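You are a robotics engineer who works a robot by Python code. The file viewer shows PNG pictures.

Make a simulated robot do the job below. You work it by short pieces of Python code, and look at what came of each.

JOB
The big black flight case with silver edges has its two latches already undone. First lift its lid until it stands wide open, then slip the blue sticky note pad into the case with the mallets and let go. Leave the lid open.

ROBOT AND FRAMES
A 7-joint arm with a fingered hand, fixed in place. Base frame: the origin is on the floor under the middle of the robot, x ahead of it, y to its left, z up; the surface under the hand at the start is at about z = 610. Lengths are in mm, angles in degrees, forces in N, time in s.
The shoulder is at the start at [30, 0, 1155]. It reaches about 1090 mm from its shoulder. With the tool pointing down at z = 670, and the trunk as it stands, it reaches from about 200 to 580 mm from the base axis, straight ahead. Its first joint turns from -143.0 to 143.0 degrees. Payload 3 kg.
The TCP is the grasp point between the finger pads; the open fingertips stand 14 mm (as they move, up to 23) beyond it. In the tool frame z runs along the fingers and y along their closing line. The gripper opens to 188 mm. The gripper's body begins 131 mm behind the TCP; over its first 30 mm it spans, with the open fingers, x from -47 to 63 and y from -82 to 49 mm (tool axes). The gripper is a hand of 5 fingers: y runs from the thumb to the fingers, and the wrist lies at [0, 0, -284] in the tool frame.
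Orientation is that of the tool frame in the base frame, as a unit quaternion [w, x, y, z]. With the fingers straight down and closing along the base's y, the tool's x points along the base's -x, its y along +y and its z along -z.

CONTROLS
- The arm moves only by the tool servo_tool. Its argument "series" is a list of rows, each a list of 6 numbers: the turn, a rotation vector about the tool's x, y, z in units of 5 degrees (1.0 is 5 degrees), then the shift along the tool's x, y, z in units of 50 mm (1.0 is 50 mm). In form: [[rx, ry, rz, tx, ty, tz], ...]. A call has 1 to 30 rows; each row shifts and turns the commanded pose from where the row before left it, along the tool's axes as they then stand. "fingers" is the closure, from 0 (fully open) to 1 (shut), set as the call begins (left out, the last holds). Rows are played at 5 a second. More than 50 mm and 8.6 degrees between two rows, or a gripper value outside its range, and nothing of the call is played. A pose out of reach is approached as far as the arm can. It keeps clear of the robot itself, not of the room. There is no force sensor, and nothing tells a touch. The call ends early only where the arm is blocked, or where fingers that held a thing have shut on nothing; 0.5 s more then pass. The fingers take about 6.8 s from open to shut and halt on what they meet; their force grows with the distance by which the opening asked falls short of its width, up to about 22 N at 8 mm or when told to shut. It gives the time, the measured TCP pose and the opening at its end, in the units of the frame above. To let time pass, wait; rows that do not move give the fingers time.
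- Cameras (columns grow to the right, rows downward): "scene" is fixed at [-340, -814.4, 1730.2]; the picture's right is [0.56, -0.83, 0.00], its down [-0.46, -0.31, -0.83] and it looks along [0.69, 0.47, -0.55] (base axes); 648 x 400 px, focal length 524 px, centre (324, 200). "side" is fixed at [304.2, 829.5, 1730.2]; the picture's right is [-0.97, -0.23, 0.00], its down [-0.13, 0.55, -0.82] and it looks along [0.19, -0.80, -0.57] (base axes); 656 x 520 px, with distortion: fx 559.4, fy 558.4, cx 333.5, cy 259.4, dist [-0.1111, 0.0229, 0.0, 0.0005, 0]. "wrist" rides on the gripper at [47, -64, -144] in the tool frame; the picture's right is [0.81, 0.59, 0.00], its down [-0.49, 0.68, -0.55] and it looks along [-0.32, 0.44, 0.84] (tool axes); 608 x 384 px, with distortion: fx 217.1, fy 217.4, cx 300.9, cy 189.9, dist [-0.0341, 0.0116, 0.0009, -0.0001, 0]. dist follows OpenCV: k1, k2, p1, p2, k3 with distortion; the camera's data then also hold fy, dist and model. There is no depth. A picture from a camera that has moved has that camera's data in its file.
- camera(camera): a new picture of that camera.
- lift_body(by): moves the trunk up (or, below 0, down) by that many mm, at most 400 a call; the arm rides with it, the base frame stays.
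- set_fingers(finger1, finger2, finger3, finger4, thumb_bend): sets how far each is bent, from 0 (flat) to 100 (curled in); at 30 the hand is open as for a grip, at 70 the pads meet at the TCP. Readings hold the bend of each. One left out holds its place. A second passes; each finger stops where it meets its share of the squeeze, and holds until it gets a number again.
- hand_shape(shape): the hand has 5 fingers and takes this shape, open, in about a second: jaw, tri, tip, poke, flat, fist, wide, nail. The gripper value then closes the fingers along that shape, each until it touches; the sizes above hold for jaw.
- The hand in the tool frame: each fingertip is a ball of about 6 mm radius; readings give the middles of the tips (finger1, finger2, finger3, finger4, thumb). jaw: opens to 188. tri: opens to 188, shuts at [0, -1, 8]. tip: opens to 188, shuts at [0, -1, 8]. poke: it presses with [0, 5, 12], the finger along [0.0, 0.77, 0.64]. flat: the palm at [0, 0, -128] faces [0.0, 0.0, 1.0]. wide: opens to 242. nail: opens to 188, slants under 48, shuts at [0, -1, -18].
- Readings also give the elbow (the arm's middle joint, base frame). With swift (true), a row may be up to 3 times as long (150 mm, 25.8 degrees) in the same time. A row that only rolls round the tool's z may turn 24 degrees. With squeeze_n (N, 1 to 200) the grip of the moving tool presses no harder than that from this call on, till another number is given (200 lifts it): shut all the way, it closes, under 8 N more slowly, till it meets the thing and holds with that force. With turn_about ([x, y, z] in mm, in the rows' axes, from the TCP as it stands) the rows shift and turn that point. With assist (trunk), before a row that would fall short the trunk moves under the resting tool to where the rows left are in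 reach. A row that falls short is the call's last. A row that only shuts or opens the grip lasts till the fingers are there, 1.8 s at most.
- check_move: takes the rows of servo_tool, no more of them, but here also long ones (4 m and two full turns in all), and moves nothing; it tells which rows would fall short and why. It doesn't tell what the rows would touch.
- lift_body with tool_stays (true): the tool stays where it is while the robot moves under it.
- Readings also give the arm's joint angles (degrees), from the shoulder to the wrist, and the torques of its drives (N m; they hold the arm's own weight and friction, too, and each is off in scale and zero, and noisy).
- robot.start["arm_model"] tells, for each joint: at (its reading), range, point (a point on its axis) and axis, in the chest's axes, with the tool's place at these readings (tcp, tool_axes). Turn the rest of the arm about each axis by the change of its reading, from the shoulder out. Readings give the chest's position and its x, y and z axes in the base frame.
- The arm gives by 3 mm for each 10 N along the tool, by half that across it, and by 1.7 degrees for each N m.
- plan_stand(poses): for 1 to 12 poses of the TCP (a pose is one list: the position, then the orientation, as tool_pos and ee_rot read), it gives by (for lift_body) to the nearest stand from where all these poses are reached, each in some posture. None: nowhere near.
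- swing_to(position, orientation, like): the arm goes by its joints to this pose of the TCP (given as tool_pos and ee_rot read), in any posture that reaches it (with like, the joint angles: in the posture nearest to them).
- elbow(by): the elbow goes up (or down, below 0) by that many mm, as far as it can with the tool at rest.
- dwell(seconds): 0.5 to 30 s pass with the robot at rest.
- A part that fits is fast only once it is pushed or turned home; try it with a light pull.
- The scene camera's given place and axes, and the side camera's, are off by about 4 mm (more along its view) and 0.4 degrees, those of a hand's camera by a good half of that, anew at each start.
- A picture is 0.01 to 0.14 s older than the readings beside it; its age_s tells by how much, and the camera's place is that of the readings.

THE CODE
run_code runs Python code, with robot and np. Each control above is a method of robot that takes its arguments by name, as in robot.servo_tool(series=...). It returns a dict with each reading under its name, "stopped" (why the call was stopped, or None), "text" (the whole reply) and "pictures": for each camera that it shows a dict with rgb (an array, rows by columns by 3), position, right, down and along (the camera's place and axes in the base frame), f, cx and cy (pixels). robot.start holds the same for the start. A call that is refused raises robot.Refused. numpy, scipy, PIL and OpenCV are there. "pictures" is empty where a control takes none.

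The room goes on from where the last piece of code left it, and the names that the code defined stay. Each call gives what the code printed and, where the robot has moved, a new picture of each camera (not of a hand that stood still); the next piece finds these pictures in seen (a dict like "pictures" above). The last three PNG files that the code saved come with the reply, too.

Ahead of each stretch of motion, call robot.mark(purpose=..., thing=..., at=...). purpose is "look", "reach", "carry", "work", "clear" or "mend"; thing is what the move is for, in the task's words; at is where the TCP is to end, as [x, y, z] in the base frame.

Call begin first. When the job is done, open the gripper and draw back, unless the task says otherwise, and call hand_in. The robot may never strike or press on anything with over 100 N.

Request:
begin()

```text
The code runs in /workdir/runs/start0.
clock: 0.0
tool_pos: [553.1, 40.0, 1285.2]
ee_rot: [0.0, 0.0, 1.0, 0.0]
opening: 187.8
shape: jaw
bend: [30.0, 30.0, 30.0, 30.0, 30.0]
fingertips: [[94.7, -31.3, 8.2], [59.3, 81.4, 8.5], [-58.6, 80.9, 8.1], [-94.9, -30.6, 7.8], [-0.4, -99.6, 8.2]]
joint angles: [8.8, 15.0, -7.1, 4.5, 11.1, 38.6, -83.8]
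joint torques: [0.16, -14.78, 0.56, -3.36, 0.15, 0.02, -0.04]
elbow: [353.6, 20.0, 1580.2]
trunk travel left (down, up): [-263.0, 227.0]
chest position: [-0.7, -1.1, 1240.7]
chest axes: [[1.0, 0.0002, 0.0], [-0.0002, 1.0, 0.0], [0.0, 0.0, 1.0]]
at 0 s; pictures: scene, wrist, side
```

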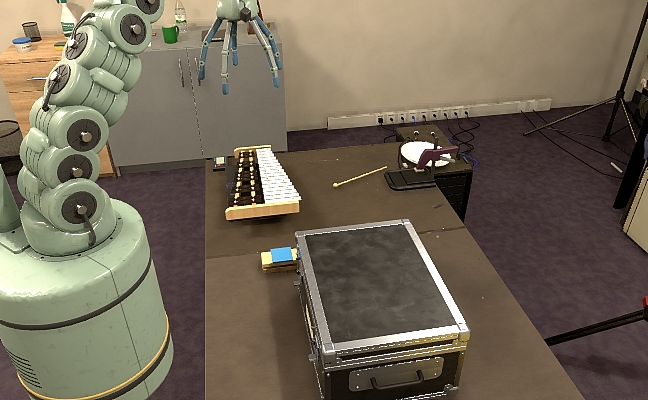

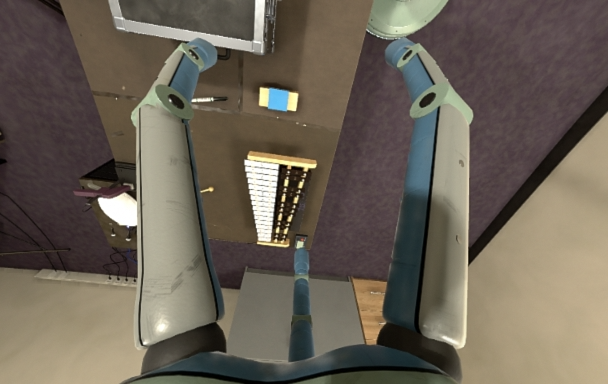

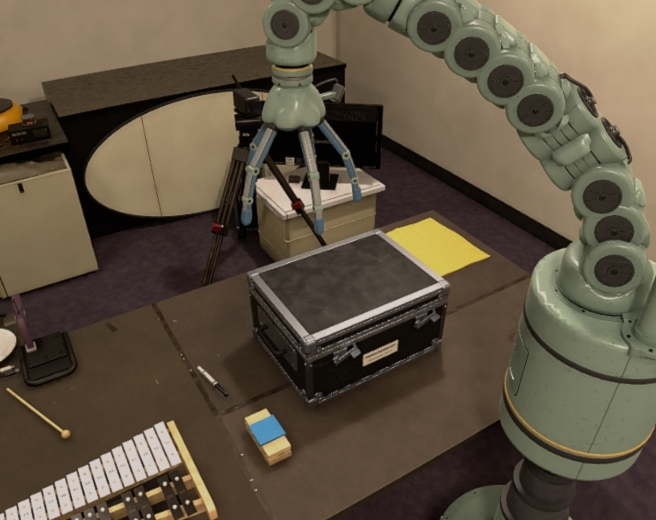

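```python
import cv2, json
from PIL import Image
S=robot.start
print(S.keys())
print(S['arm_model'])
P=S['pictures']
for k,v in P.items():
    print(k,{a:b for a,b in v.items() if a!='rgb'})
def crop(pic,box,scale,name,gamma=1.0):
    im=pic['rgb'] if isinstance(pic,dict) else pic
    x0,y0,x1,y1=box
    c=im[y0:y1,x0:x1]
    c=cv2.resize(c,None,fx=scale,fy=scale,interpolation=cv2.INTER_CUBIC)
    c=(255*(c/255.)**gamma).astype(np.uint8)
    Image.fromarray(c).save(name)
crop(P['side'],(230,210,470,480),5,'a.png',0.7)
crop(P['scene'],(240,200,490,400),5,'b.png',0.7)
crop(P['wrist'],(90,0,330,130),5,'c.png',0.7)
```

```text
dict_keys(['stopped', 'text', 'clock', 'tool_pos', 'ee_rot', 'opening', 'shape', 'bend', 'fingertips', 'joint angles', 'joint torques', 'elbow', 'trunk travel left (down, up)', 'chest position', 'chest axes', 'pictures', 'arm_model'])
{'at': [8.83, 15.0, -7.1, 4.48, 11.11, 38.59, -83.78], 'range': [[-141.0, 141.0], [-24.0, 37.0], [-36.0, 36.0], [-17.0, 37.0], [-164.0, 164.0], [-39.0, 39.0], [-172.0, 172.0]], 'point': [[30.0, 0.0, -85.0], [75.5, -7.1, 111.0], [161.0, -12.8, 196.4], [352.2, 17.1, 340.8], [406.5, 23.0, 367.2], [553.3, 39.0, 330.8], [553.3, 39.0, 270.8]], 'axis': [[0.0, 0.0, -1.0], [0.4604, 2.9645, 0.0], [1.3974, -0.217, -1.4143], [-0.091, 3.9382, -0.6943], [0.8954, 0.0973, 0.4344], [-0.324, 2.9825, 0.0], [-0.0003, 0.0, -1.0]], 'slides': [False, False, False, False, False, False, False], 'tcp': [553.2, 39.0, 46.9], 'tool_axes': [[-1.0, 0.0004, 0.0003], [0.0004, 1.0, 0.0], [-0.0003, 0.0, -1.0]]}
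scene {'position': array([-340. , -814.4, 1730.2]), 'right': array([ 0.562 , -0.8271,  0.    ]), 'down': array([-0.4585, -0.3115, -0.8323]), 'along': array([ 0.6884,  0.4678, -0.5543]), 'f': 524.0, 'cx': 324.0, 'cy': 200.0, 'age_s': 0.103}
wrist {'position': array([ 508.1,  -25.3, 1431.9]), 'right': array([-0.8097,  0.587 ,  0.0015]), 'down': array([0.4932, 0.6791, 0.5437]), 'along': array([ 0.318 ,  0.441 , -0.8393]), 'f': 217.1, 'cx': 300.9, 'cy': 189.9, 'fy': 217.4, 'dist': array([-0.0341,  0.0116,  0.0009, -0.0001,  0.    ]), 'model': 'radial', 'age_s': 0.052}
side {'position': array([ 304.2,  829.5, 1730.2]), 'right': array([-0.9728, -0.2316,  0.    ]), 'down': array([-0.132 ,  0.5545, -0.8216]), 'along': array([ 0.1903, -0.7993, -0.57  ]), 'f': 559.4, 'cx': 333.5, 'cy': 259.4, 'fy': 558.4, 'dist': array([-0.1111,  0.0229,  0.    ,  0.0005,  0.    ]), 'model': 'radial', 'age_s': 0.062}
at 0 s; pictures: a.png, b.png, c.png
```

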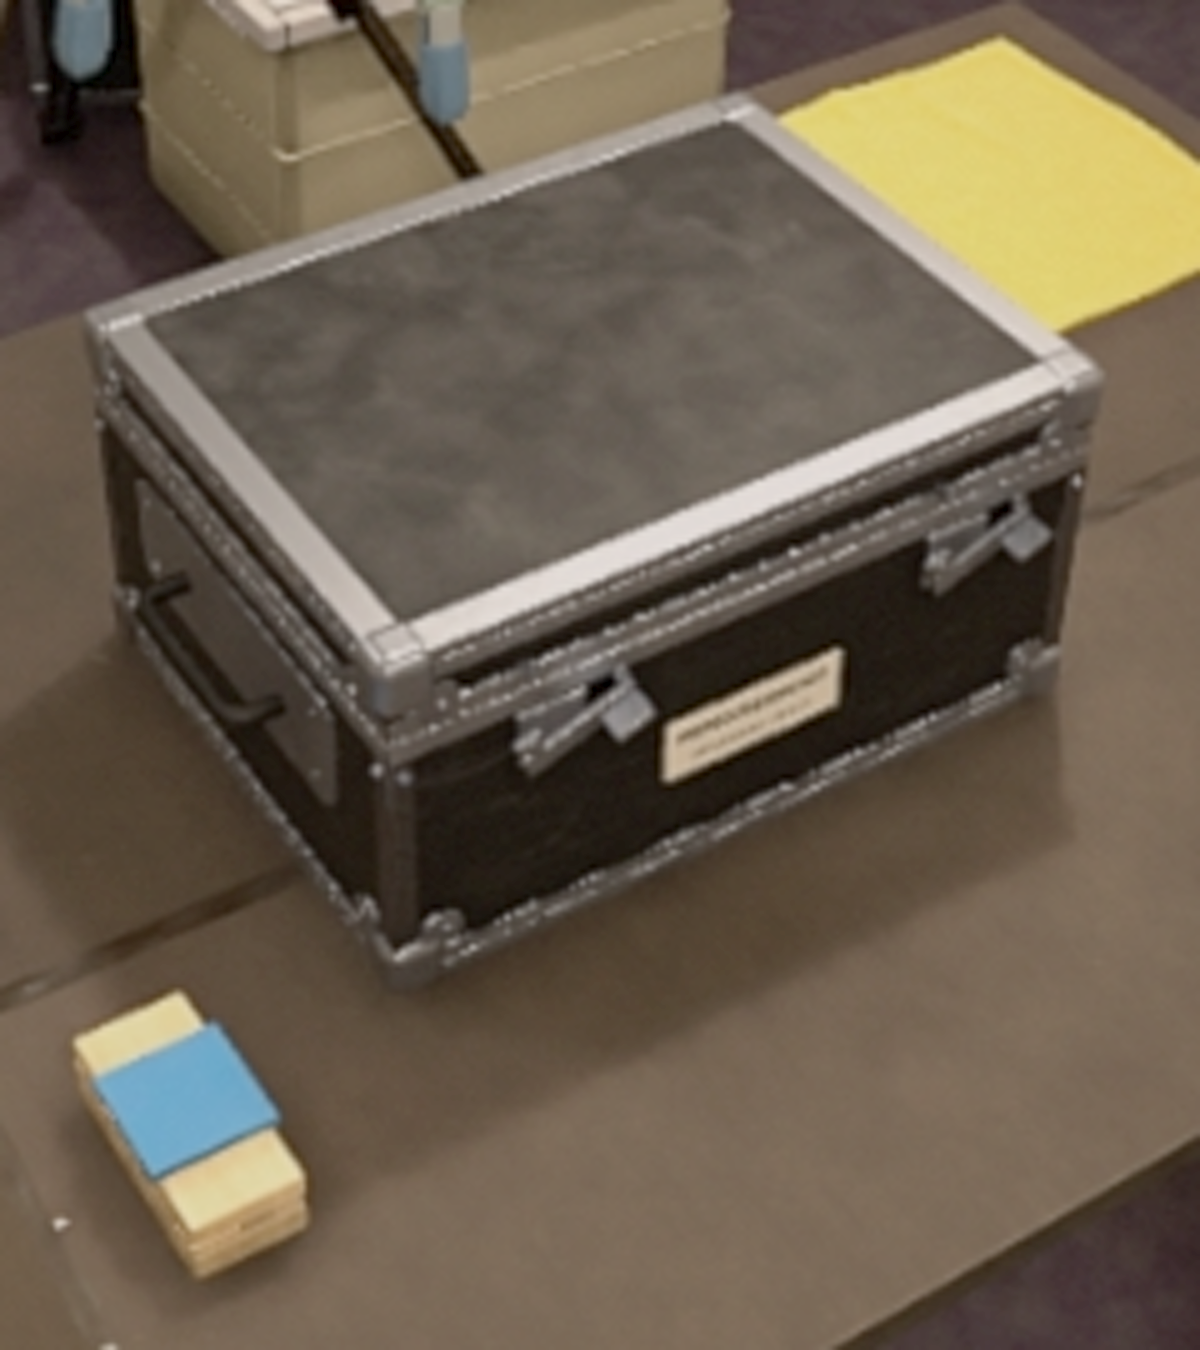

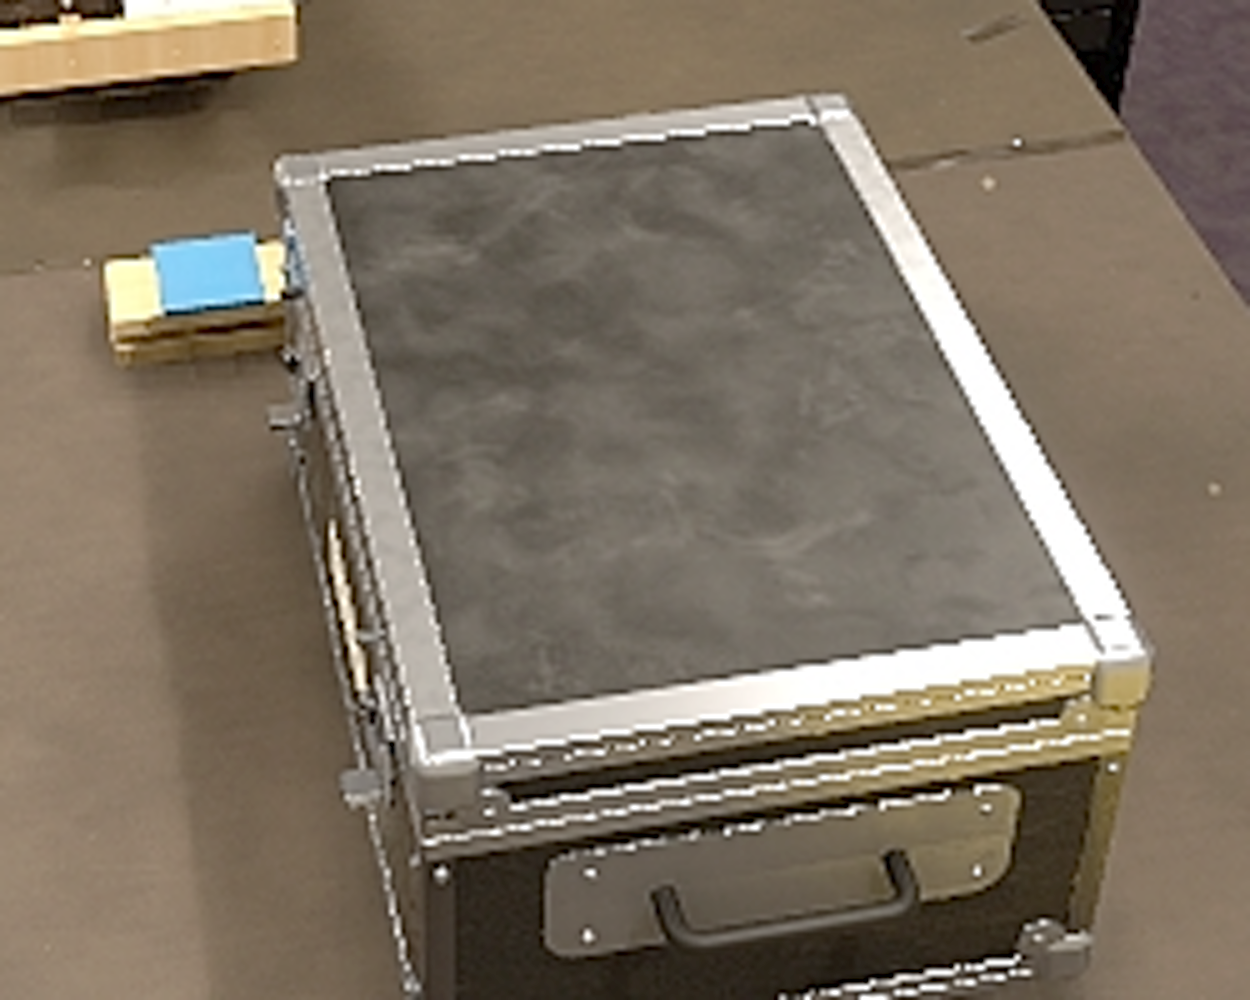

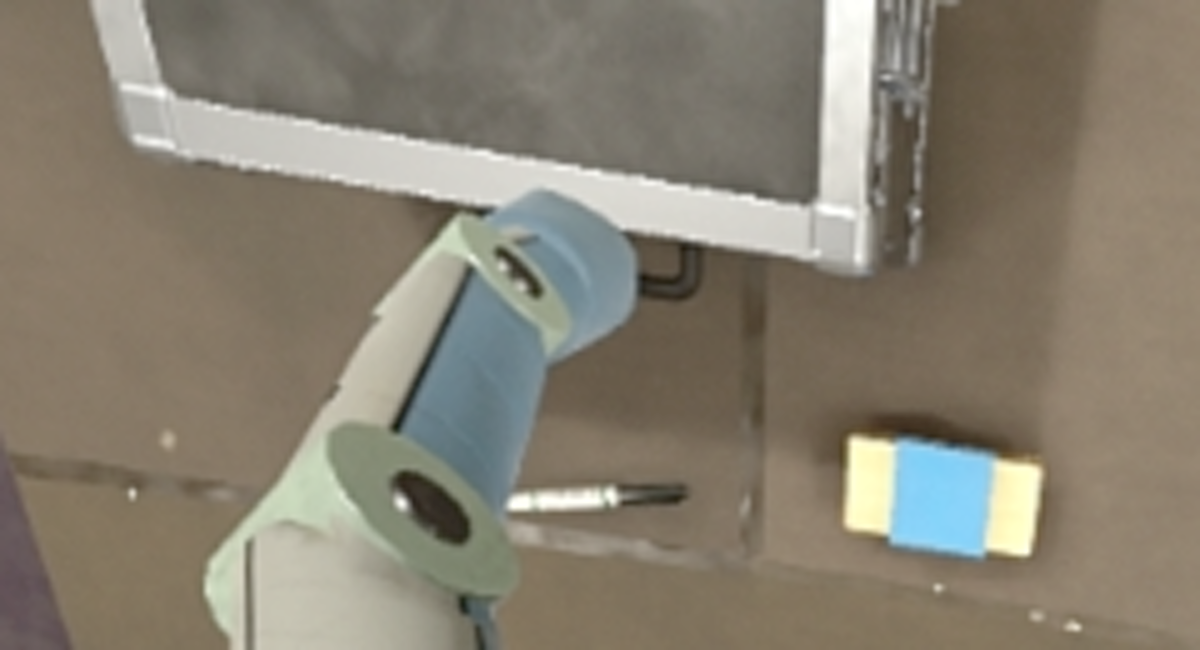

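```python
from scipy.spatial.transform import Rotation as Rot
from scipy.optimize import least_squares
np.set_printoptions(precision=1,suppress=True)
def KD(c):
    K=np.array([[c['f'],0,c['cx']],[0,c.get('fy',c['f']),c['cy']],[0,0,1.]])
    return K,np.array(c.get('dist',np.zeros(5)),float)
def ray(c,uv):
    K,D=KD(c)
    p=cv2.undistortPointsIter(np.array([[uv]],float),K,D,None,None,(3,100,1e-9))[0,0]
    d=p[0]*c['right']+p[1]*c['down']+c['along']
    return np.array(c['position'],float),d/np.linalg.norm(d)
def proj(c,X):
    X=np.atleast_2d(X).astype(float)
    K,D=KD(c)
    R=np.array([c['right'],c['down'],c['along']])
    Y=(X-c['position'])@R.T
    return cv2.projectPoints(Y,np.zeros(3),np.zeros(3),K,D)[0][:,0]
def tri(obs):
    A=np.zeros((3,3));b=np.zeros(3)
    for c,uv in obs:
        o,d=ray(c,uv);M=np.eye(3)-np.outer(d,d);A+=M;b+=M@o
    X=np.linalg.solve(A,b)
    return X,[np.round(proj(c,X)[0]-uv,1) for c,uv in obs]
def onz(c,uv,z):
    o,d=ray(c,uv);return o+d*(z-o[2])/d[2]
def un(box,s): return lambda x,y:(box[0]+(x+.5)/s-.5,box[1]+(y+.5)/s-.5)
a=un((230,210),5);b=un((240,200),5);c=un((90,0),5)
sd,sc,wr=P['side'],P['scene'],P['wrist']
print('inner front left',tri([(sd,a(402,620)),(sc,b(328,182)),(wr,c(815,200))]))
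print('inner back left',tri([(sd,a(146,322)),(sc,b(818,126)),(wr,c(168,90))]))
print('inner back right',tri([(sd,a(735,122)),(sc,b(1083,620))]))
print('inner front right',tri([(sd,a(1038,358)),(sc,b(462,715))]))
print('outer FL',tri([(sd,a(385,675)),(sc,b(278,160)),(wr,c(868,272))]))
print('outer BL',tri([(sd,a(88,318)),(sc,b(842,95)),(wr,c(128,148))]))
print('outer BR',tri([(sd,a(738,92)),(sc,b(1148,655))]))
print('outer FR',tri([(sd,a(1100,372)),(sc,b(418,770))]))
print('pad')
print(tri([(sd,a(95,1078)),(sc,b(253,233)),(wr,c(889,545))]))
print(tri([(sd,a(215,1021)),(sc,b(264,299)),(wr,c(897,437))]))
print(tri([(sd,a(281,1116)),(sc,b(163,309)),(wr,c(994,450))]))
print(tri([(sd,a(157,1175)),(sc,b(153,241)),(wr,c(984,559))]))
print('block')
print(tri([(sd,a(192,1232)),(sc,b(104,262)),(wr,c(1032,556))]))
print(tri([(sd,a(303,1178)),(sc,b(110,322)),(wr,c(1040,463))]))
print(tri([(sd,a(74,1040)),(wr,c(845,528))]))
print(tri([(sd,a(180,992)),(wr,c(848,436))]))
print(onz(sd,a(203,1277),610),onz(sd,a(308,1222),610),onz(sd,a(400,990),610),onz(sd,a(1055,690),610))
```

```text
inner front left (array([ 587. , -113.3,  834.7]), [array([-0.5,  0.1]), array([-2.3,  0.5]), array([-2.7, -1.1])])
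inner back left (array([ 789.6, -315.4,  831.2]), [array([-1.3, -0.1]), array([-2.1,  1.2]), array([-3.5, -2.3])])
inner back right (array([ 512.8, -592.4,  835.8]), [array([-1.2, -1.5]), array([-1.6,  1.9])])
inner front right (array([ 312.2, -390.3,  836.7]), [array([-0.6, -0.6]), array([-0.8,  0.7])])
outer FL (array([586.3, -77.4, 834. ]), [array([-0.9, -0.5]), array([-2.7,  0.9]), array([-2.6, -1. ])])
outer BL (array([ 823.3, -313.8,  831.3]), [array([-1.5, -0.6]), array([-2.1,  1.5]), array([-2.8, -1.9])])
outer BR (array([ 514.5, -624.8,  834.8]), [array([-0.5, -0.7]), array([-0.8,  0.9])])
outer FR (array([ 278.9, -389.7,  833.4]), [array([-0.7, -0.6]), array([-0.8,  0.7])])
pad
(array([704.5,  39.5, 650.5]), [array([-1.3, -0.7]), array([-2.6,  0.7]), array([-1.8, -0.8])])
(array([656.8,  -7.9, 650.2]), [array([-0.1, -0.5]), array([-2.1,  0.7]), array([-1.8, -0.1])])
(array([609.9,  37.5, 651.1]), [array([-0.5, -1.4]), array([-2.4,  1.2]), array([-1.6,  0.3])])
(array([657. ,  86.1, 653.2]), [array([-1.4, -1.3]), array([-2.9,  1. ]), array([-1.7, -0.6])])
block
(array([631.7, 106.3, 644.2]), [array([-0.6, -1. ]), array([-2.7,  0.8]), array([-1.9, -0.1])])
(array([590.6,  63.6, 642.6]), [array([-0.1, -1.1]), array([-2. ,  0.9]), array([-1.4,  0.5])])
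(array([719.6,  19. , 647.3]), [array([0.2, 0. ]), array([-0.1,  0.1])])
(array([679.5, -23.7, 645.3]), [array([0.3, 0. ]), array([-0.1,  0.2])])
[627.  108.3 610. ] [588.4  67.3 610. ] [583.5 -79.5 610. ] [ 275.2 -378.8  610. ]
at 0 s; pictures: none, as the robot has not moved
```

```python
def avg(cam,n=8):
    ps=[robot.camera(camera=cam)['pictures'][cam] for _ in range(n)]
    d=dict(ps[-1]); d['rgb']=np.mean([p['rgb'].astype(float) for p in ps],0).round().astype(np.uint8)
    return d
sd=avg('side');sc=avg('scene');wr=avg('wrist')
sd0,sc0,wr0=sd,sc,wr
print(wr['position'])
crop(sd,(295,270,455,410),8,'a.png',0.55)
crop(sc,(285,290,395,400),10,'b.png',0.6)
crop(sd,(225,50,385,250),6,'c.png',0.7)
```

```text
[ 508.1  -25.3 1431.9]
at 0 s; pictures: a.png, b.png, c.png
```

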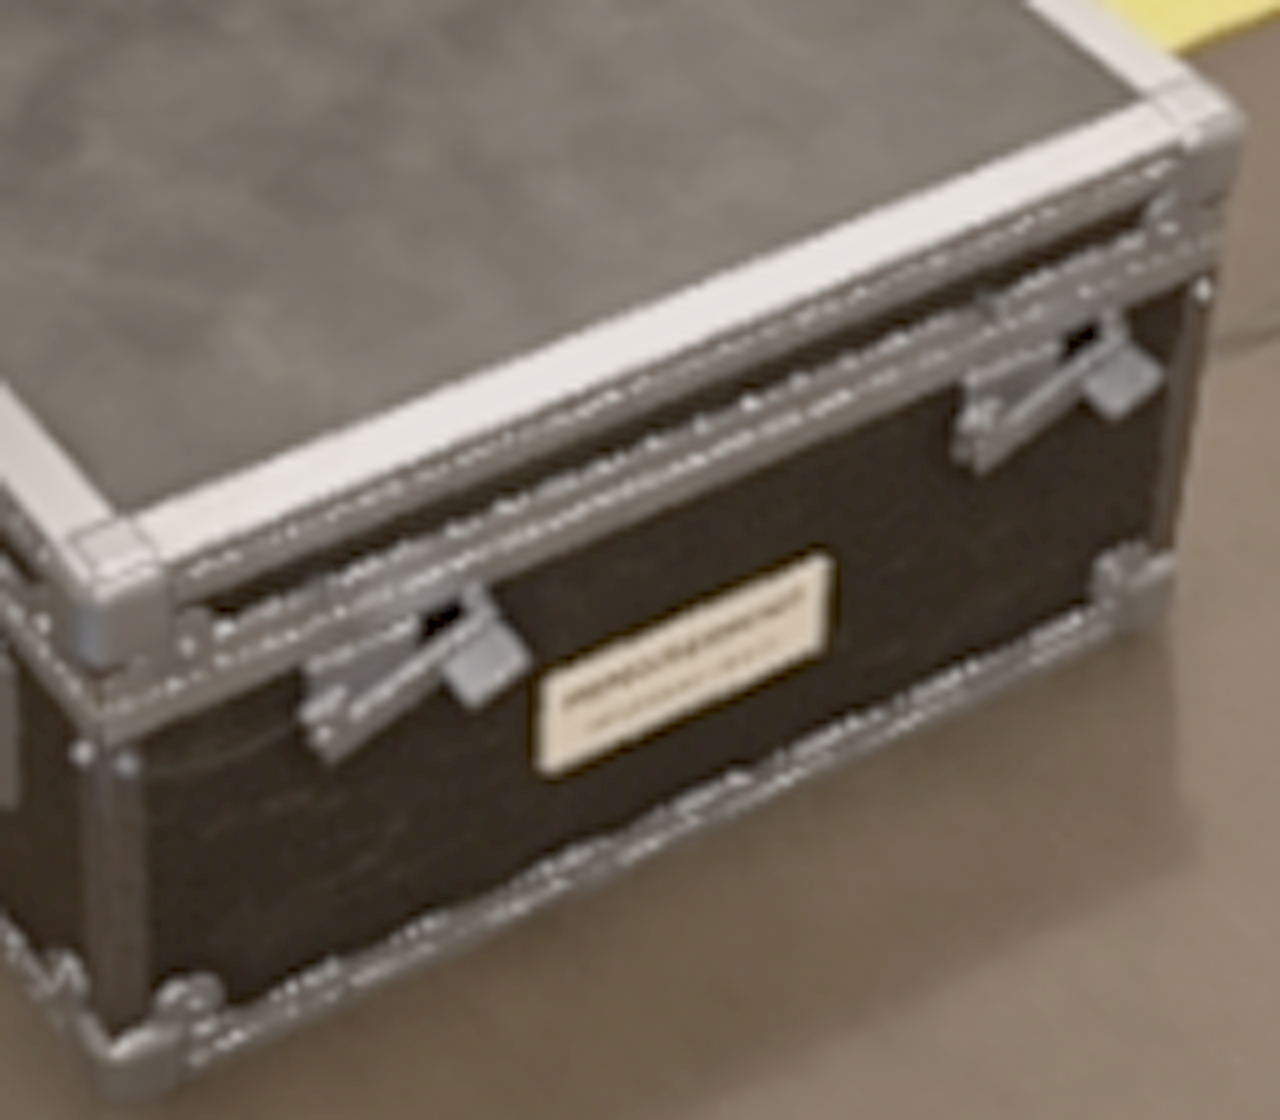

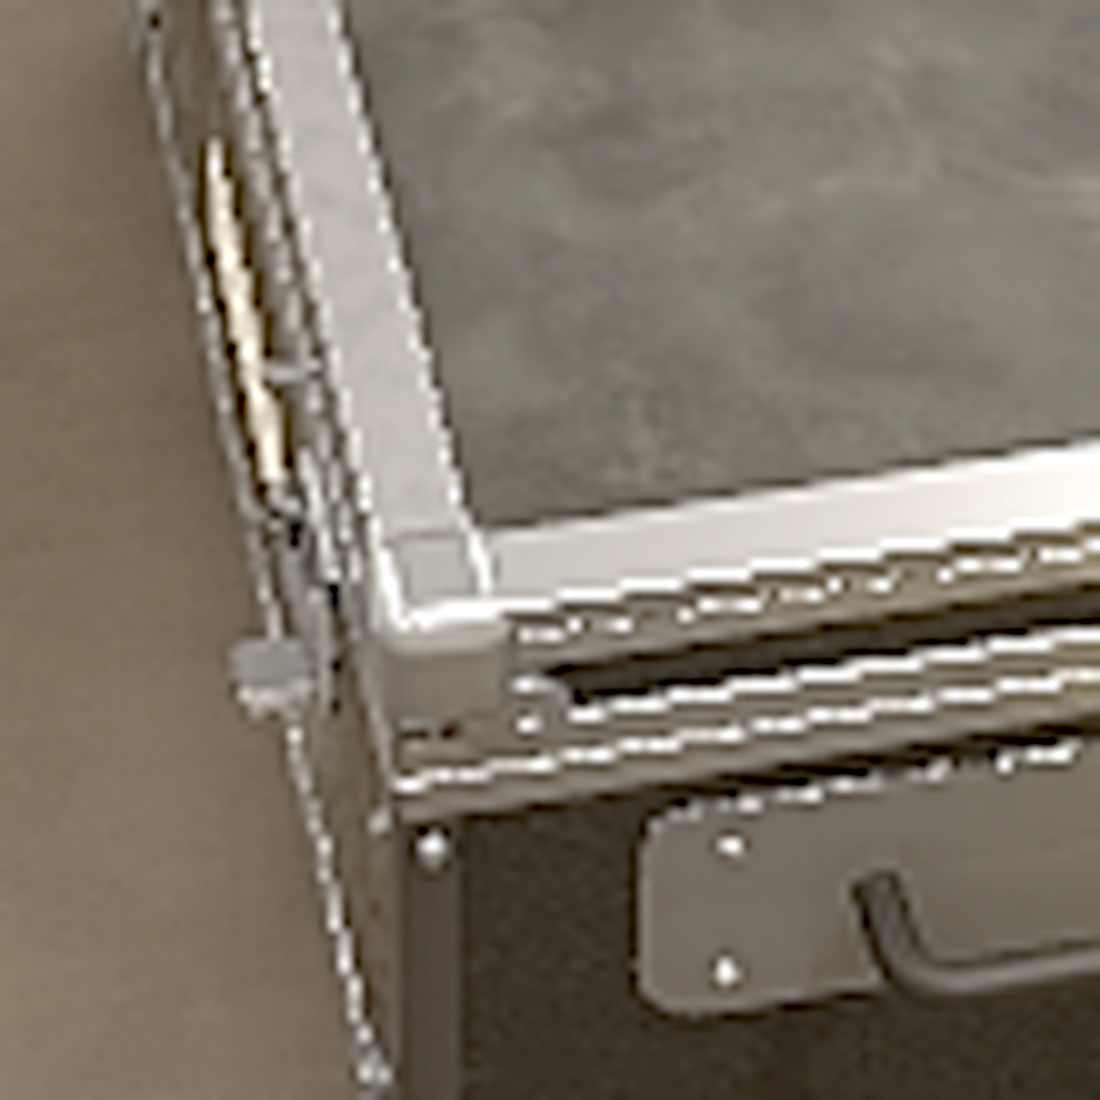

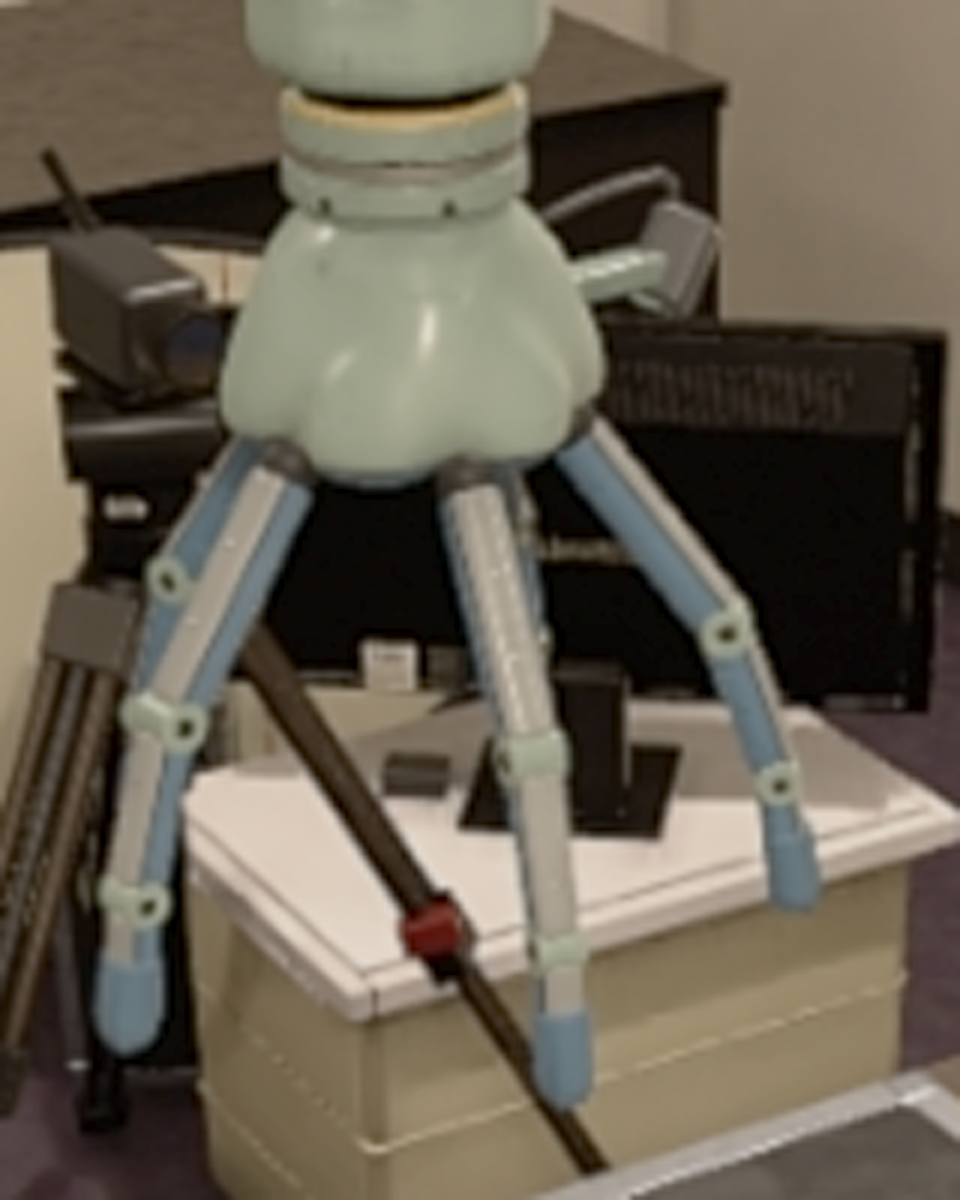

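```python
def qR(q): return Rot.from_quat([q[1],q[2],q[3],q[0]]).as_matrix()
def Rq(R):
    q=Rot.from_matrix(R).as_quat(); return [float(q[3]),float(q[0]),float(q[1]),float(q[2])]
def tipsW(r): return np.array(r['tool_pos'])+np.array(r['fingertips'])@qR(r['ee_rot']).T
def show(pic,box,s,name,pts=None,gamma=0.7,lines=None,rad=None):
    x0,y0,x1,y1=box
    c=cv2.resize(pic['rgb'][y0:y1,x0:x1],None,fx=s,fy=s,interpolation=cv2.INTER_CUBIC)
    c=np.ascontiguousarray((255*(c/255.)**gamma).astype(np.uint8))
    f=lambda p:(int(round((p[0]-x0+.5)*s-.5)),int(round((p[1]-y0+.5)*s-.5)))
    if pts is not None:
        for X,p in zip(np.atleast_2d(pts),proj(pic,pts)):
            if np.abs(p).max()>5000: continue
            cv2.circle(c,f(p),2,(255,0,0),-1)
            if rad: cv2.circle(c,f(p),max(1,int(s*rad*pic['f']/abs((X-pic['position'])@pic['along']))),(255,0,0),1)
    if lines is not None:
        for A,B in lines:
            XX=np.linspace(A,B,30); XX=XX[(XX-pic['position'])@pic['along']>0.45*np.linalg.norm(XX-pic['position'],axis=1)]
            if len(XX)<2: continue
            q=proj(pic,XX)
            for i in range(len(q)-1): cv2.line(c,f(q[i]),f(q[i+1]),(0,255,0),1)
    Image.fromarray(c).save(name)
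T0=tipsW(S)
show(sd,(230,170,380,245),8,'a.png',T0,rad=6)
show(sc,(185,40,295,105),10,'b.png',T0,rad=6)
show(wr,(150,20,460,290),4,'c.png',T0,rad=6)
r=robot.camera(camera='wrist'); print(r['text'])
```

```text
taken
at 0 s; pictures: a.png, b.png, c.png
```

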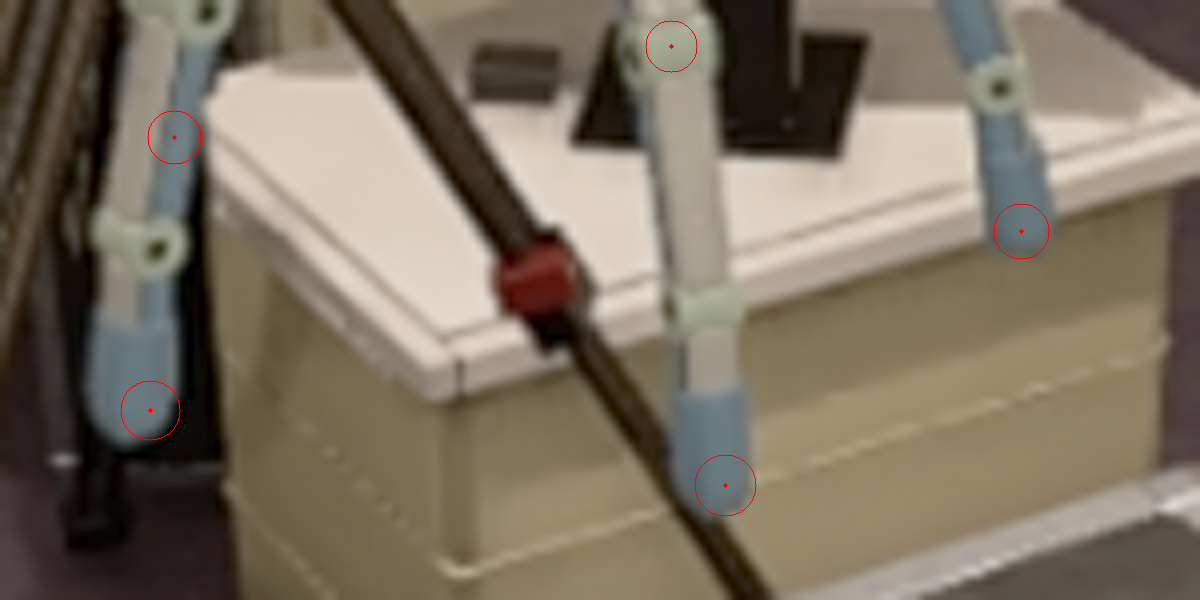

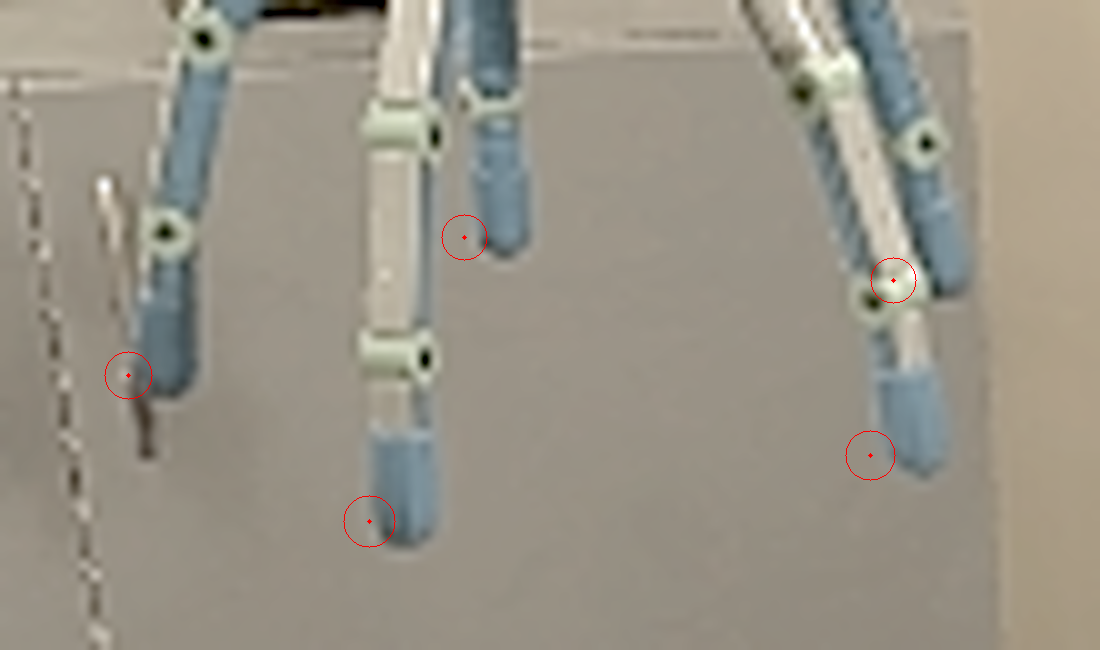

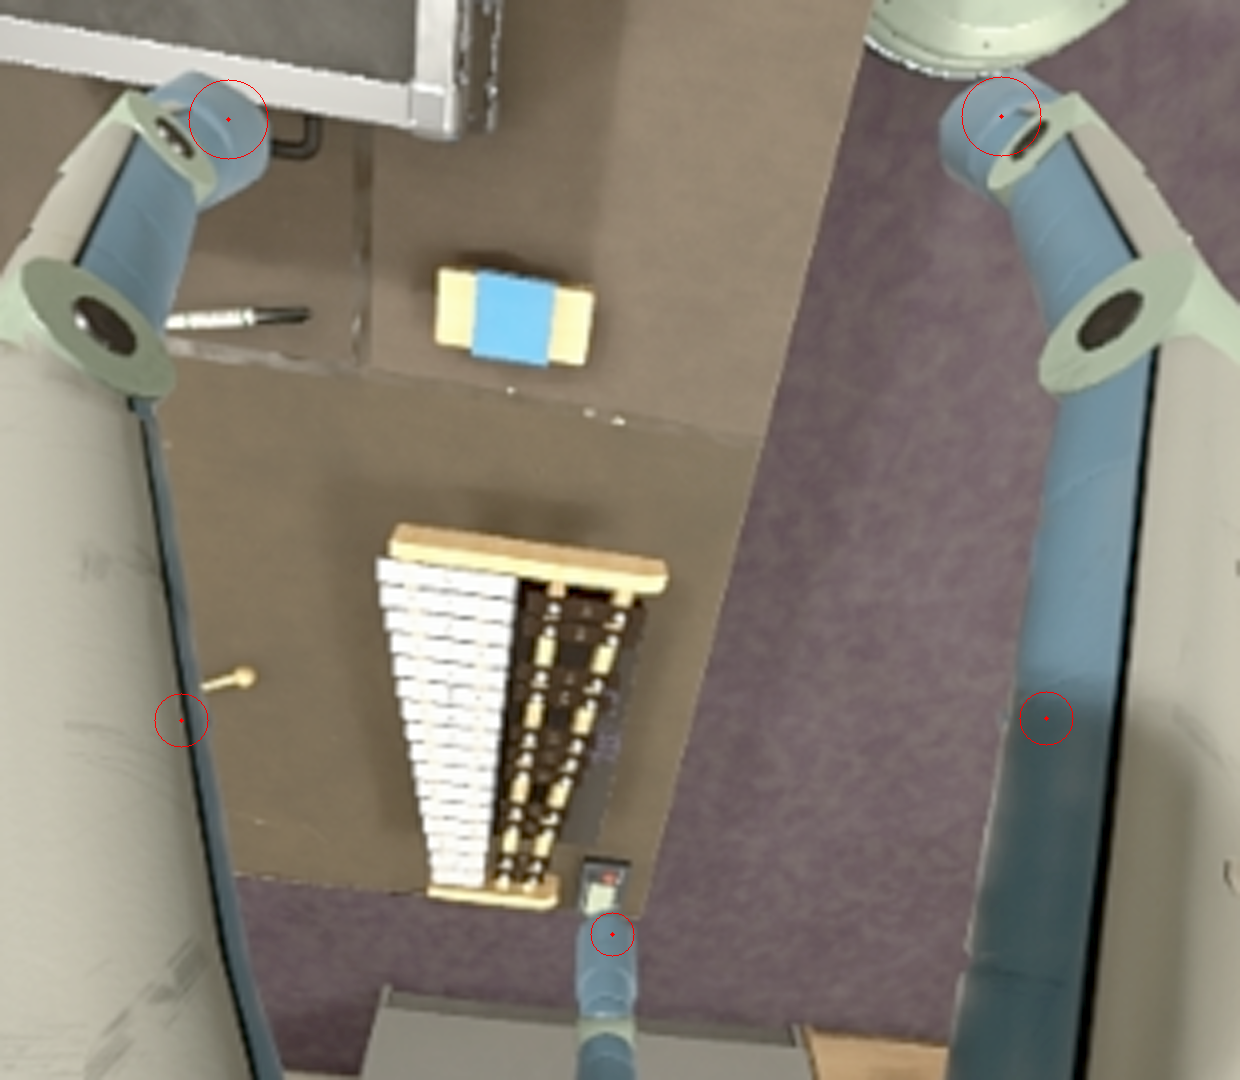

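```python
def corr(c,p):
    R=np.array([c['right'],c['down'],c['along']]).T
    U,_,Vt=np.linalg.svd(R);R=U@Vt
    R2=R@Rot.from_rotvec(np.radians(p[:3])).as_matrix()
    d=dict(c);d['right'],d['down'],d['along']=R2.T;d['position']=np.array(c['position'])+R@p[3:6]
    return d
a8=un((230,170),8);b10=un((185,40),10);c4=un((150,20),4)
known=[('side',sd0,a8(130,412),T0[2],.6),('side',sd0,a8(712,490),T0[1],.6),('side',sd0,a8(1020,230),T0[0],.6),
('scene',sc0,b10(170,374),T0[1],.6),('scene',sc0,b10(408,524),T0[0],.6),('scene',sc0,b10(505,233),T0[2],.6),('scene',sc0,b10(946,273),T0[3],.6),('scene',sc0,b10(922,452),T0[4],.6),
('wrist',wr0,c4(606,934),T0[2],2)]
def O(s=None,c_=None,w=None):
    o=[]
    if s: o.append(('side',sd0,s))
    if c_: o.append(('scene',sc0,c_))
    if w: o.append(('wrist',wr0,w))
    return o
pts={'iFL':O(a(402,620),b(328,182),c(815,200)),'iBL':O(a(146,322),b(818,126),c(168,90)),'iBR':O(a(735,122),b(1083,620)),'iFR':O(a(1038,358),b(462,715)),
'p1':O(a(95,1078),b(253,233),c(889,545)),'p2':O(a(215,1021),b(264,299),c(897,437)),'p3':O(a(281,1116),b(163,309),c(994,450)),'p4':O(a(157,1175),b(153,241),c(984,559)),
'b1':O(a(192,1232),b(104,262),c(1032,556)),'b2':O(a(303,1178),b(110,322),c(1040,463)),
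'spot':O(a(61,1222),b(87,262),c(938,587)),'mallet':O((66,434),(335.5,185.2),c4(246,677))}
names=['side','scene','wrist']
def BA():
    ks=list(pts)
    X0=[tri([(c_,uv) for n,c_,uv in pts[k]])[0] for k in ks]
    def res(x):
        C={n:x[6*i:6*i+6] for i,n in enumerate(names)}
        X=x[18:].reshape(-1,3);r=[]
        for n in names: r+=list(C[n]/(np.array([.4,.4,.4,4,4,6])*(0.6 if n=='wrist' else 1)))
        for n,c_,uv,Y,s in known: r+=list((proj(corr(c_,C[n]),Y)[0]-uv)/s)
        for k,Y in zip(ks,X):
            for n,c_,uv in pts[k]: r+=list((proj(corr(c_,C[n]),Y)[0]-uv)/.5)
        z=X[:4,2];r+=list((z-z.mean())/1.)
        return np.array(r)
    s=least_squares(res,np.r_[np.zeros(18),np.ravel(X0)])
    return {n:s.x[6*i:6*i+6] for i,n in enumerate(names)},dict(zip(ks,s.x[18:].reshape(-1,3))),s
C,X,s=BA()
print({k:np.round(v,2).tolist() for k,v in C.items()},np.sqrt(np.mean(s.fun**2)))
for k in X: print(k,X[k])
sdc,scc,wrc=corr(sd0,C['side']),corr(sc0,C['scene']),corr(wr0,C['wrist'])
u=(X['iFL']-X['iFR']+X['iBL']-X['iBR']);u[2]=0;u/=np.linalg.norm(u)
v=(X['iBL']-X['iFL']+X['iBR']-X['iFR']);v[2]=0;v/=np.linalg.norm(v)
print(np.degrees(np.arctan2(u[1],u[0])),np.degrees(np.arctan2(v[1],v[0])))
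```

```text
{'side': [0.05, -0.34, -0.28, 7.86, -0.1, 2.71], 'scene': [0.07, -0.14, -0.14, -8.67, -0.78, 12.77], 'wrist': [-0.3, 0.22, 0.1, 0.1, 0.44, -7.0]} 3.160208637514521
iFL [ 582.5 -107.8  841.6]
iBL [ 783.1 -305.6  840.7]
iBR [ 511.9 -579.8  842.1]
iFR [ 311.2 -381.   842.6]
p1 [698.5  44.4 658.1]
p2 [652.   -2.8 657.8]
p3 [605.2  42.3 658. ]
p4 [651.2  90.6 660.2]
b1 [626.5 110.5 651.2]
b2 [586.1  68.1 649.7]
spot [679.7 115.7 634.4]
mallet [1140.6  161.2  619.5]
45.256318514466884 -44.66033143592962
at 0 s; pictures: none, as the robot has not moved
```

```python
for k in pts: print(k,[np.round(proj(corr(c_,C[n]),X[k])[0]-uv,1) for n,c_,uv in pts[k]])
pts['spot']=O(a(61,1222),None,c(938,587))
C,X,s=BA()
print({k:np.round(v,2).tolist() for k,v in C.items()},np.sqrt(np.mean(s.fun**2)))
for k in pts: print(k,X[k],[np.round(proj(corr(c_,C[n]),X[k])[0]-uv,1) for n,c_,uv in pts[k]])
sdc,scc,wrc=corr(sd0,C['side']),corr(sc0,C['scene']),corr(wr0,C['wrist'])
u=(X['iFL']-X['iFR']+X['iBL']-X['iBR']);u[2]=0;u/=np.linalg.norm(u)
v=(X['iBL']-X['iFL']+X['iBR']-X['iFR']);v[2]=0;v/=np.linalg.norm(v)
print(np.degrees(np.arctan2(u[1],u[0])),np.degrees(np.arctan2(v[1],v[0])))
```

```text
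iFL [array([0.2, 0.2]), array([-0.8, -0.1]), array([-0.8, -0.1])]
iBL [array([-0.3, -0.3]), array([-1. , -0.2]), array([-0.4, -0.2])]
iBR [array([-0.6, -0.4]), array([-0.3,  0.6])]
iFR [array([0.2, 0.8]), array([ 0.5, -0. ])]
p1 [array([-0.8, -0.3]), array([-1.4,  0.5]), array([-0.6, -0.8])]
p2 [array([ 0.1, -0.1]), array([-0.8,  0.3]), array([-0.8,  0.2])]
p3 [array([-0.3, -0.7]), array([-1.2,  1. ]), array([-0.6,  0.5])]
p4 [array([-1.1, -0.7]), array([-1.8,  0.9]), array([-0.6, -0.7])]
b1 [array([-0.4, -0.4]), array([-1.6,  0.6]), array([-1. , -0.2])]
b2 [array([-0. , -0.5]), array([-0.8,  0.7]), array([-0.5,  0.6])]
spot [array([3.7, 2.9]), array([11.4, -4.5]), array([7.1, 2.4])]
mallet [array([-0.7, -0.6]), array([-1.7,  0.9]), array([-0.9, -0.7])]
{'side': [0.05, -0.13, -0.02, 4.03, 0.0, 6.26], 'scene': [-0.02, -0.5, -0.03, -0.95, -1.58, 8.72], 'wrist': [-0.13, -0.15, 0.21, 0.84, -0.37, -2.93]} 0.6740497408751562
iFL [ 582.1 -108.6  841.2] [array([0.3, 0.5]), array([-0. , -0.5]), array([-0.4, -0.2])]
iBL [ 781.2 -307.1  840.5] [array([-0.2, -0.1]), array([-0.4, -0.4]), array([-0.1, -0.3])]
iBR [ 509.7 -581.1  841.5] [array([-0.7, -0.5]), array([-0.4,  0.6])]
iFR [ 309.9 -381.9  841.6] [array([0.4, 0.6]), array([ 0.4, -0.2])]
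p1 [697.8  43.  658.9] [array([-0.3,  0. ]), array([-0.1, -0.1]), array([ 0.1, -0.6])]
p2 [651.4  -4.  658.3] [array([0.5, 0.2]), array([ 0.5, -0.2]), array([-0.1,  0.4])]
p3 [604.9  41.2 658.2] [array([ 0.2, -0.3]), array([0.1, 0.4]), array([0.2, 0.7])]
p4 [650.8  89.3 660.8] [array([-0.5, -0.3]), array([-0.4,  0.3]), array([ 0.2, -0.4])]
b1 [626.4 109.3 651.7] [array([0.1, 0. ]), array([-0.1,  0. ]), array([-0.2,  0.1])]
b2 [585.9  67.1 649.9] [array([ 0.5, -0.1]), array([0.6, 0.1]), array([0.3, 0.8])]
spot [700.7  92.9 612.1] [array([-0.1, -0. ]), array([ 0.1, -0.1])]
mallet [1137.3  158.4  623.1] [array([-0.1, -0.1]), array([-0.2,  0.1]), array([-0.1, -0. ])]
45.19355486957457 -44.906038014391385
at 0 s; pictures: none, as the robot has not moved
```

```python
ang=np.radians(45.15);U=np.array([np.cos(ang),np.sin(ang),0]);V=np.array([np.sin(ang),-np.cos(ang),0]);Z=np.array([0,0,1.])
cen=np.mean([X[k] for k in('iFL','iBL','iBR','iFR')],0);cen[2]=0
def toC(p): p=np.array(p)-cen;return np.array([p@U,p@V,p@Z]).T
def toW(u,v,z): return cen+u*U+v*V+z*Z
print(cen,[toC(X[k]) for k in X])
for nm,o in {'FL':[(sdc,a(385,675)),(scc,b(278,160)),(wrc,c(868,272))],'BL':[(sdc,a(88,318)),(scc,b(842,95)),(wrc,c(128,148))],'BR':[(sdc,a(738,92)),(scc,b(1148,655))],'FR':[(sdc,a(1100,372)),(scc,b(418,770))]}.items(): print(nm,toC(tri(o)[0]))
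def rect(pic,f,xs,ys,s,name,gamma=.6,step=20):
    gx=np.arange(xs[0],xs[1],np.sign(xs[1]-xs[0])/s);gy=np.arange(ys[0],ys[1],np.sign(ys[1]-ys[0])/s)
    o=f(0,0);ex=f(1,0)-o;ey=f(0,1)-o
    G=o+gx[None,:,None]*ex+gy[:,None,None]*ey
    q=proj(pic,G.reshape(-1,3)).reshape(len(gy),len(gx),2).astype(np.float32)
    im=cv2.remap(pic['rgb'],q[...,0],q[...,1],cv2.INTER_CUBIC)
    im=np.ascontiguousarray((255*(im/255.)**gamma).astype(np.uint8))
    for x in range(int(np.ceil(min(xs)/step))*step,int(max(xs)),step):
        i=int(abs(x-xs[0])*s);cv2.line(im,(i,0),(i,8),(255,255,0),1);cv2.putText(im,str(x),(i-12,20),0,.35,(255,255,0),1)
    for y in range(int(np.ceil(min(ys)/step))*step,int(max(ys)),step):
        i=int(abs(y-ys[0])*s);cv2.line(im,(0,i),(8,i),(255,255,0),1);cv2.putText(im,str(y),(10,i+4),0,.35,(255,255,0),1)
    Image.fromarray(im).save(name)
rect(sdc,lambda x,y:toW(x,-162,y),(240,-240),(870,600),3,'a.png')
rect(scc,lambda x,y:toW(-214,x,y),(-220,200),(870,640),3,'b.png')
rect(sdc,lambda x,y:toW(214,x,y),(200,-200),(870,600),3,'c.png')
A8=un((295,270),8);B10=un((285,290),10)
print('pin tip R',[toC(tri([(sdc,A8(992,312)),(scc,B10(265,372))])[0]),tri([(sdc,A8(992,312)),(scc,B10(265,372))])[1]])
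print('tab R',toC(tri([(sdc,A8(1125,378)),(scc,B10(272,668))])[0]))
```

```text
[ 545.7 -344.7    0. ] [array([ 193. , -140.7,  841.2]), array([192.7, 140.4, 840.5]), array([-193. ,  141.2,  841.5]), array([-192.7, -140.9,  841.6]), array([ 382.1, -165.6,  658.9]), array([ 316. , -165.4,  658.3]), array([ 315.3, -230.2,  658.2]), array([ 381.8, -231.6,  660.8]), array([ 378.8, -263. ,  651.7]), array([ 320.2, -261.9,  649.9]), array([ 419.5, -198.7,  612.1]), array([773.8,  64.6, 623.1])]
FL [ 217.6 -166.1  840.1]
BL [217.1 163.5 839.7]
BR [-214.8  164.4  840.7]
FR [-215.8 -164.5  839. ]
pin tip R [array([-108.2, -173.2,  808.3]), [array([0.5, 0.4]), array([ 0.6, -0.5])]]
tab R [-159.5 -182.4  765.8]
at 0 s; pictures: a.png, b.png, c.png
```

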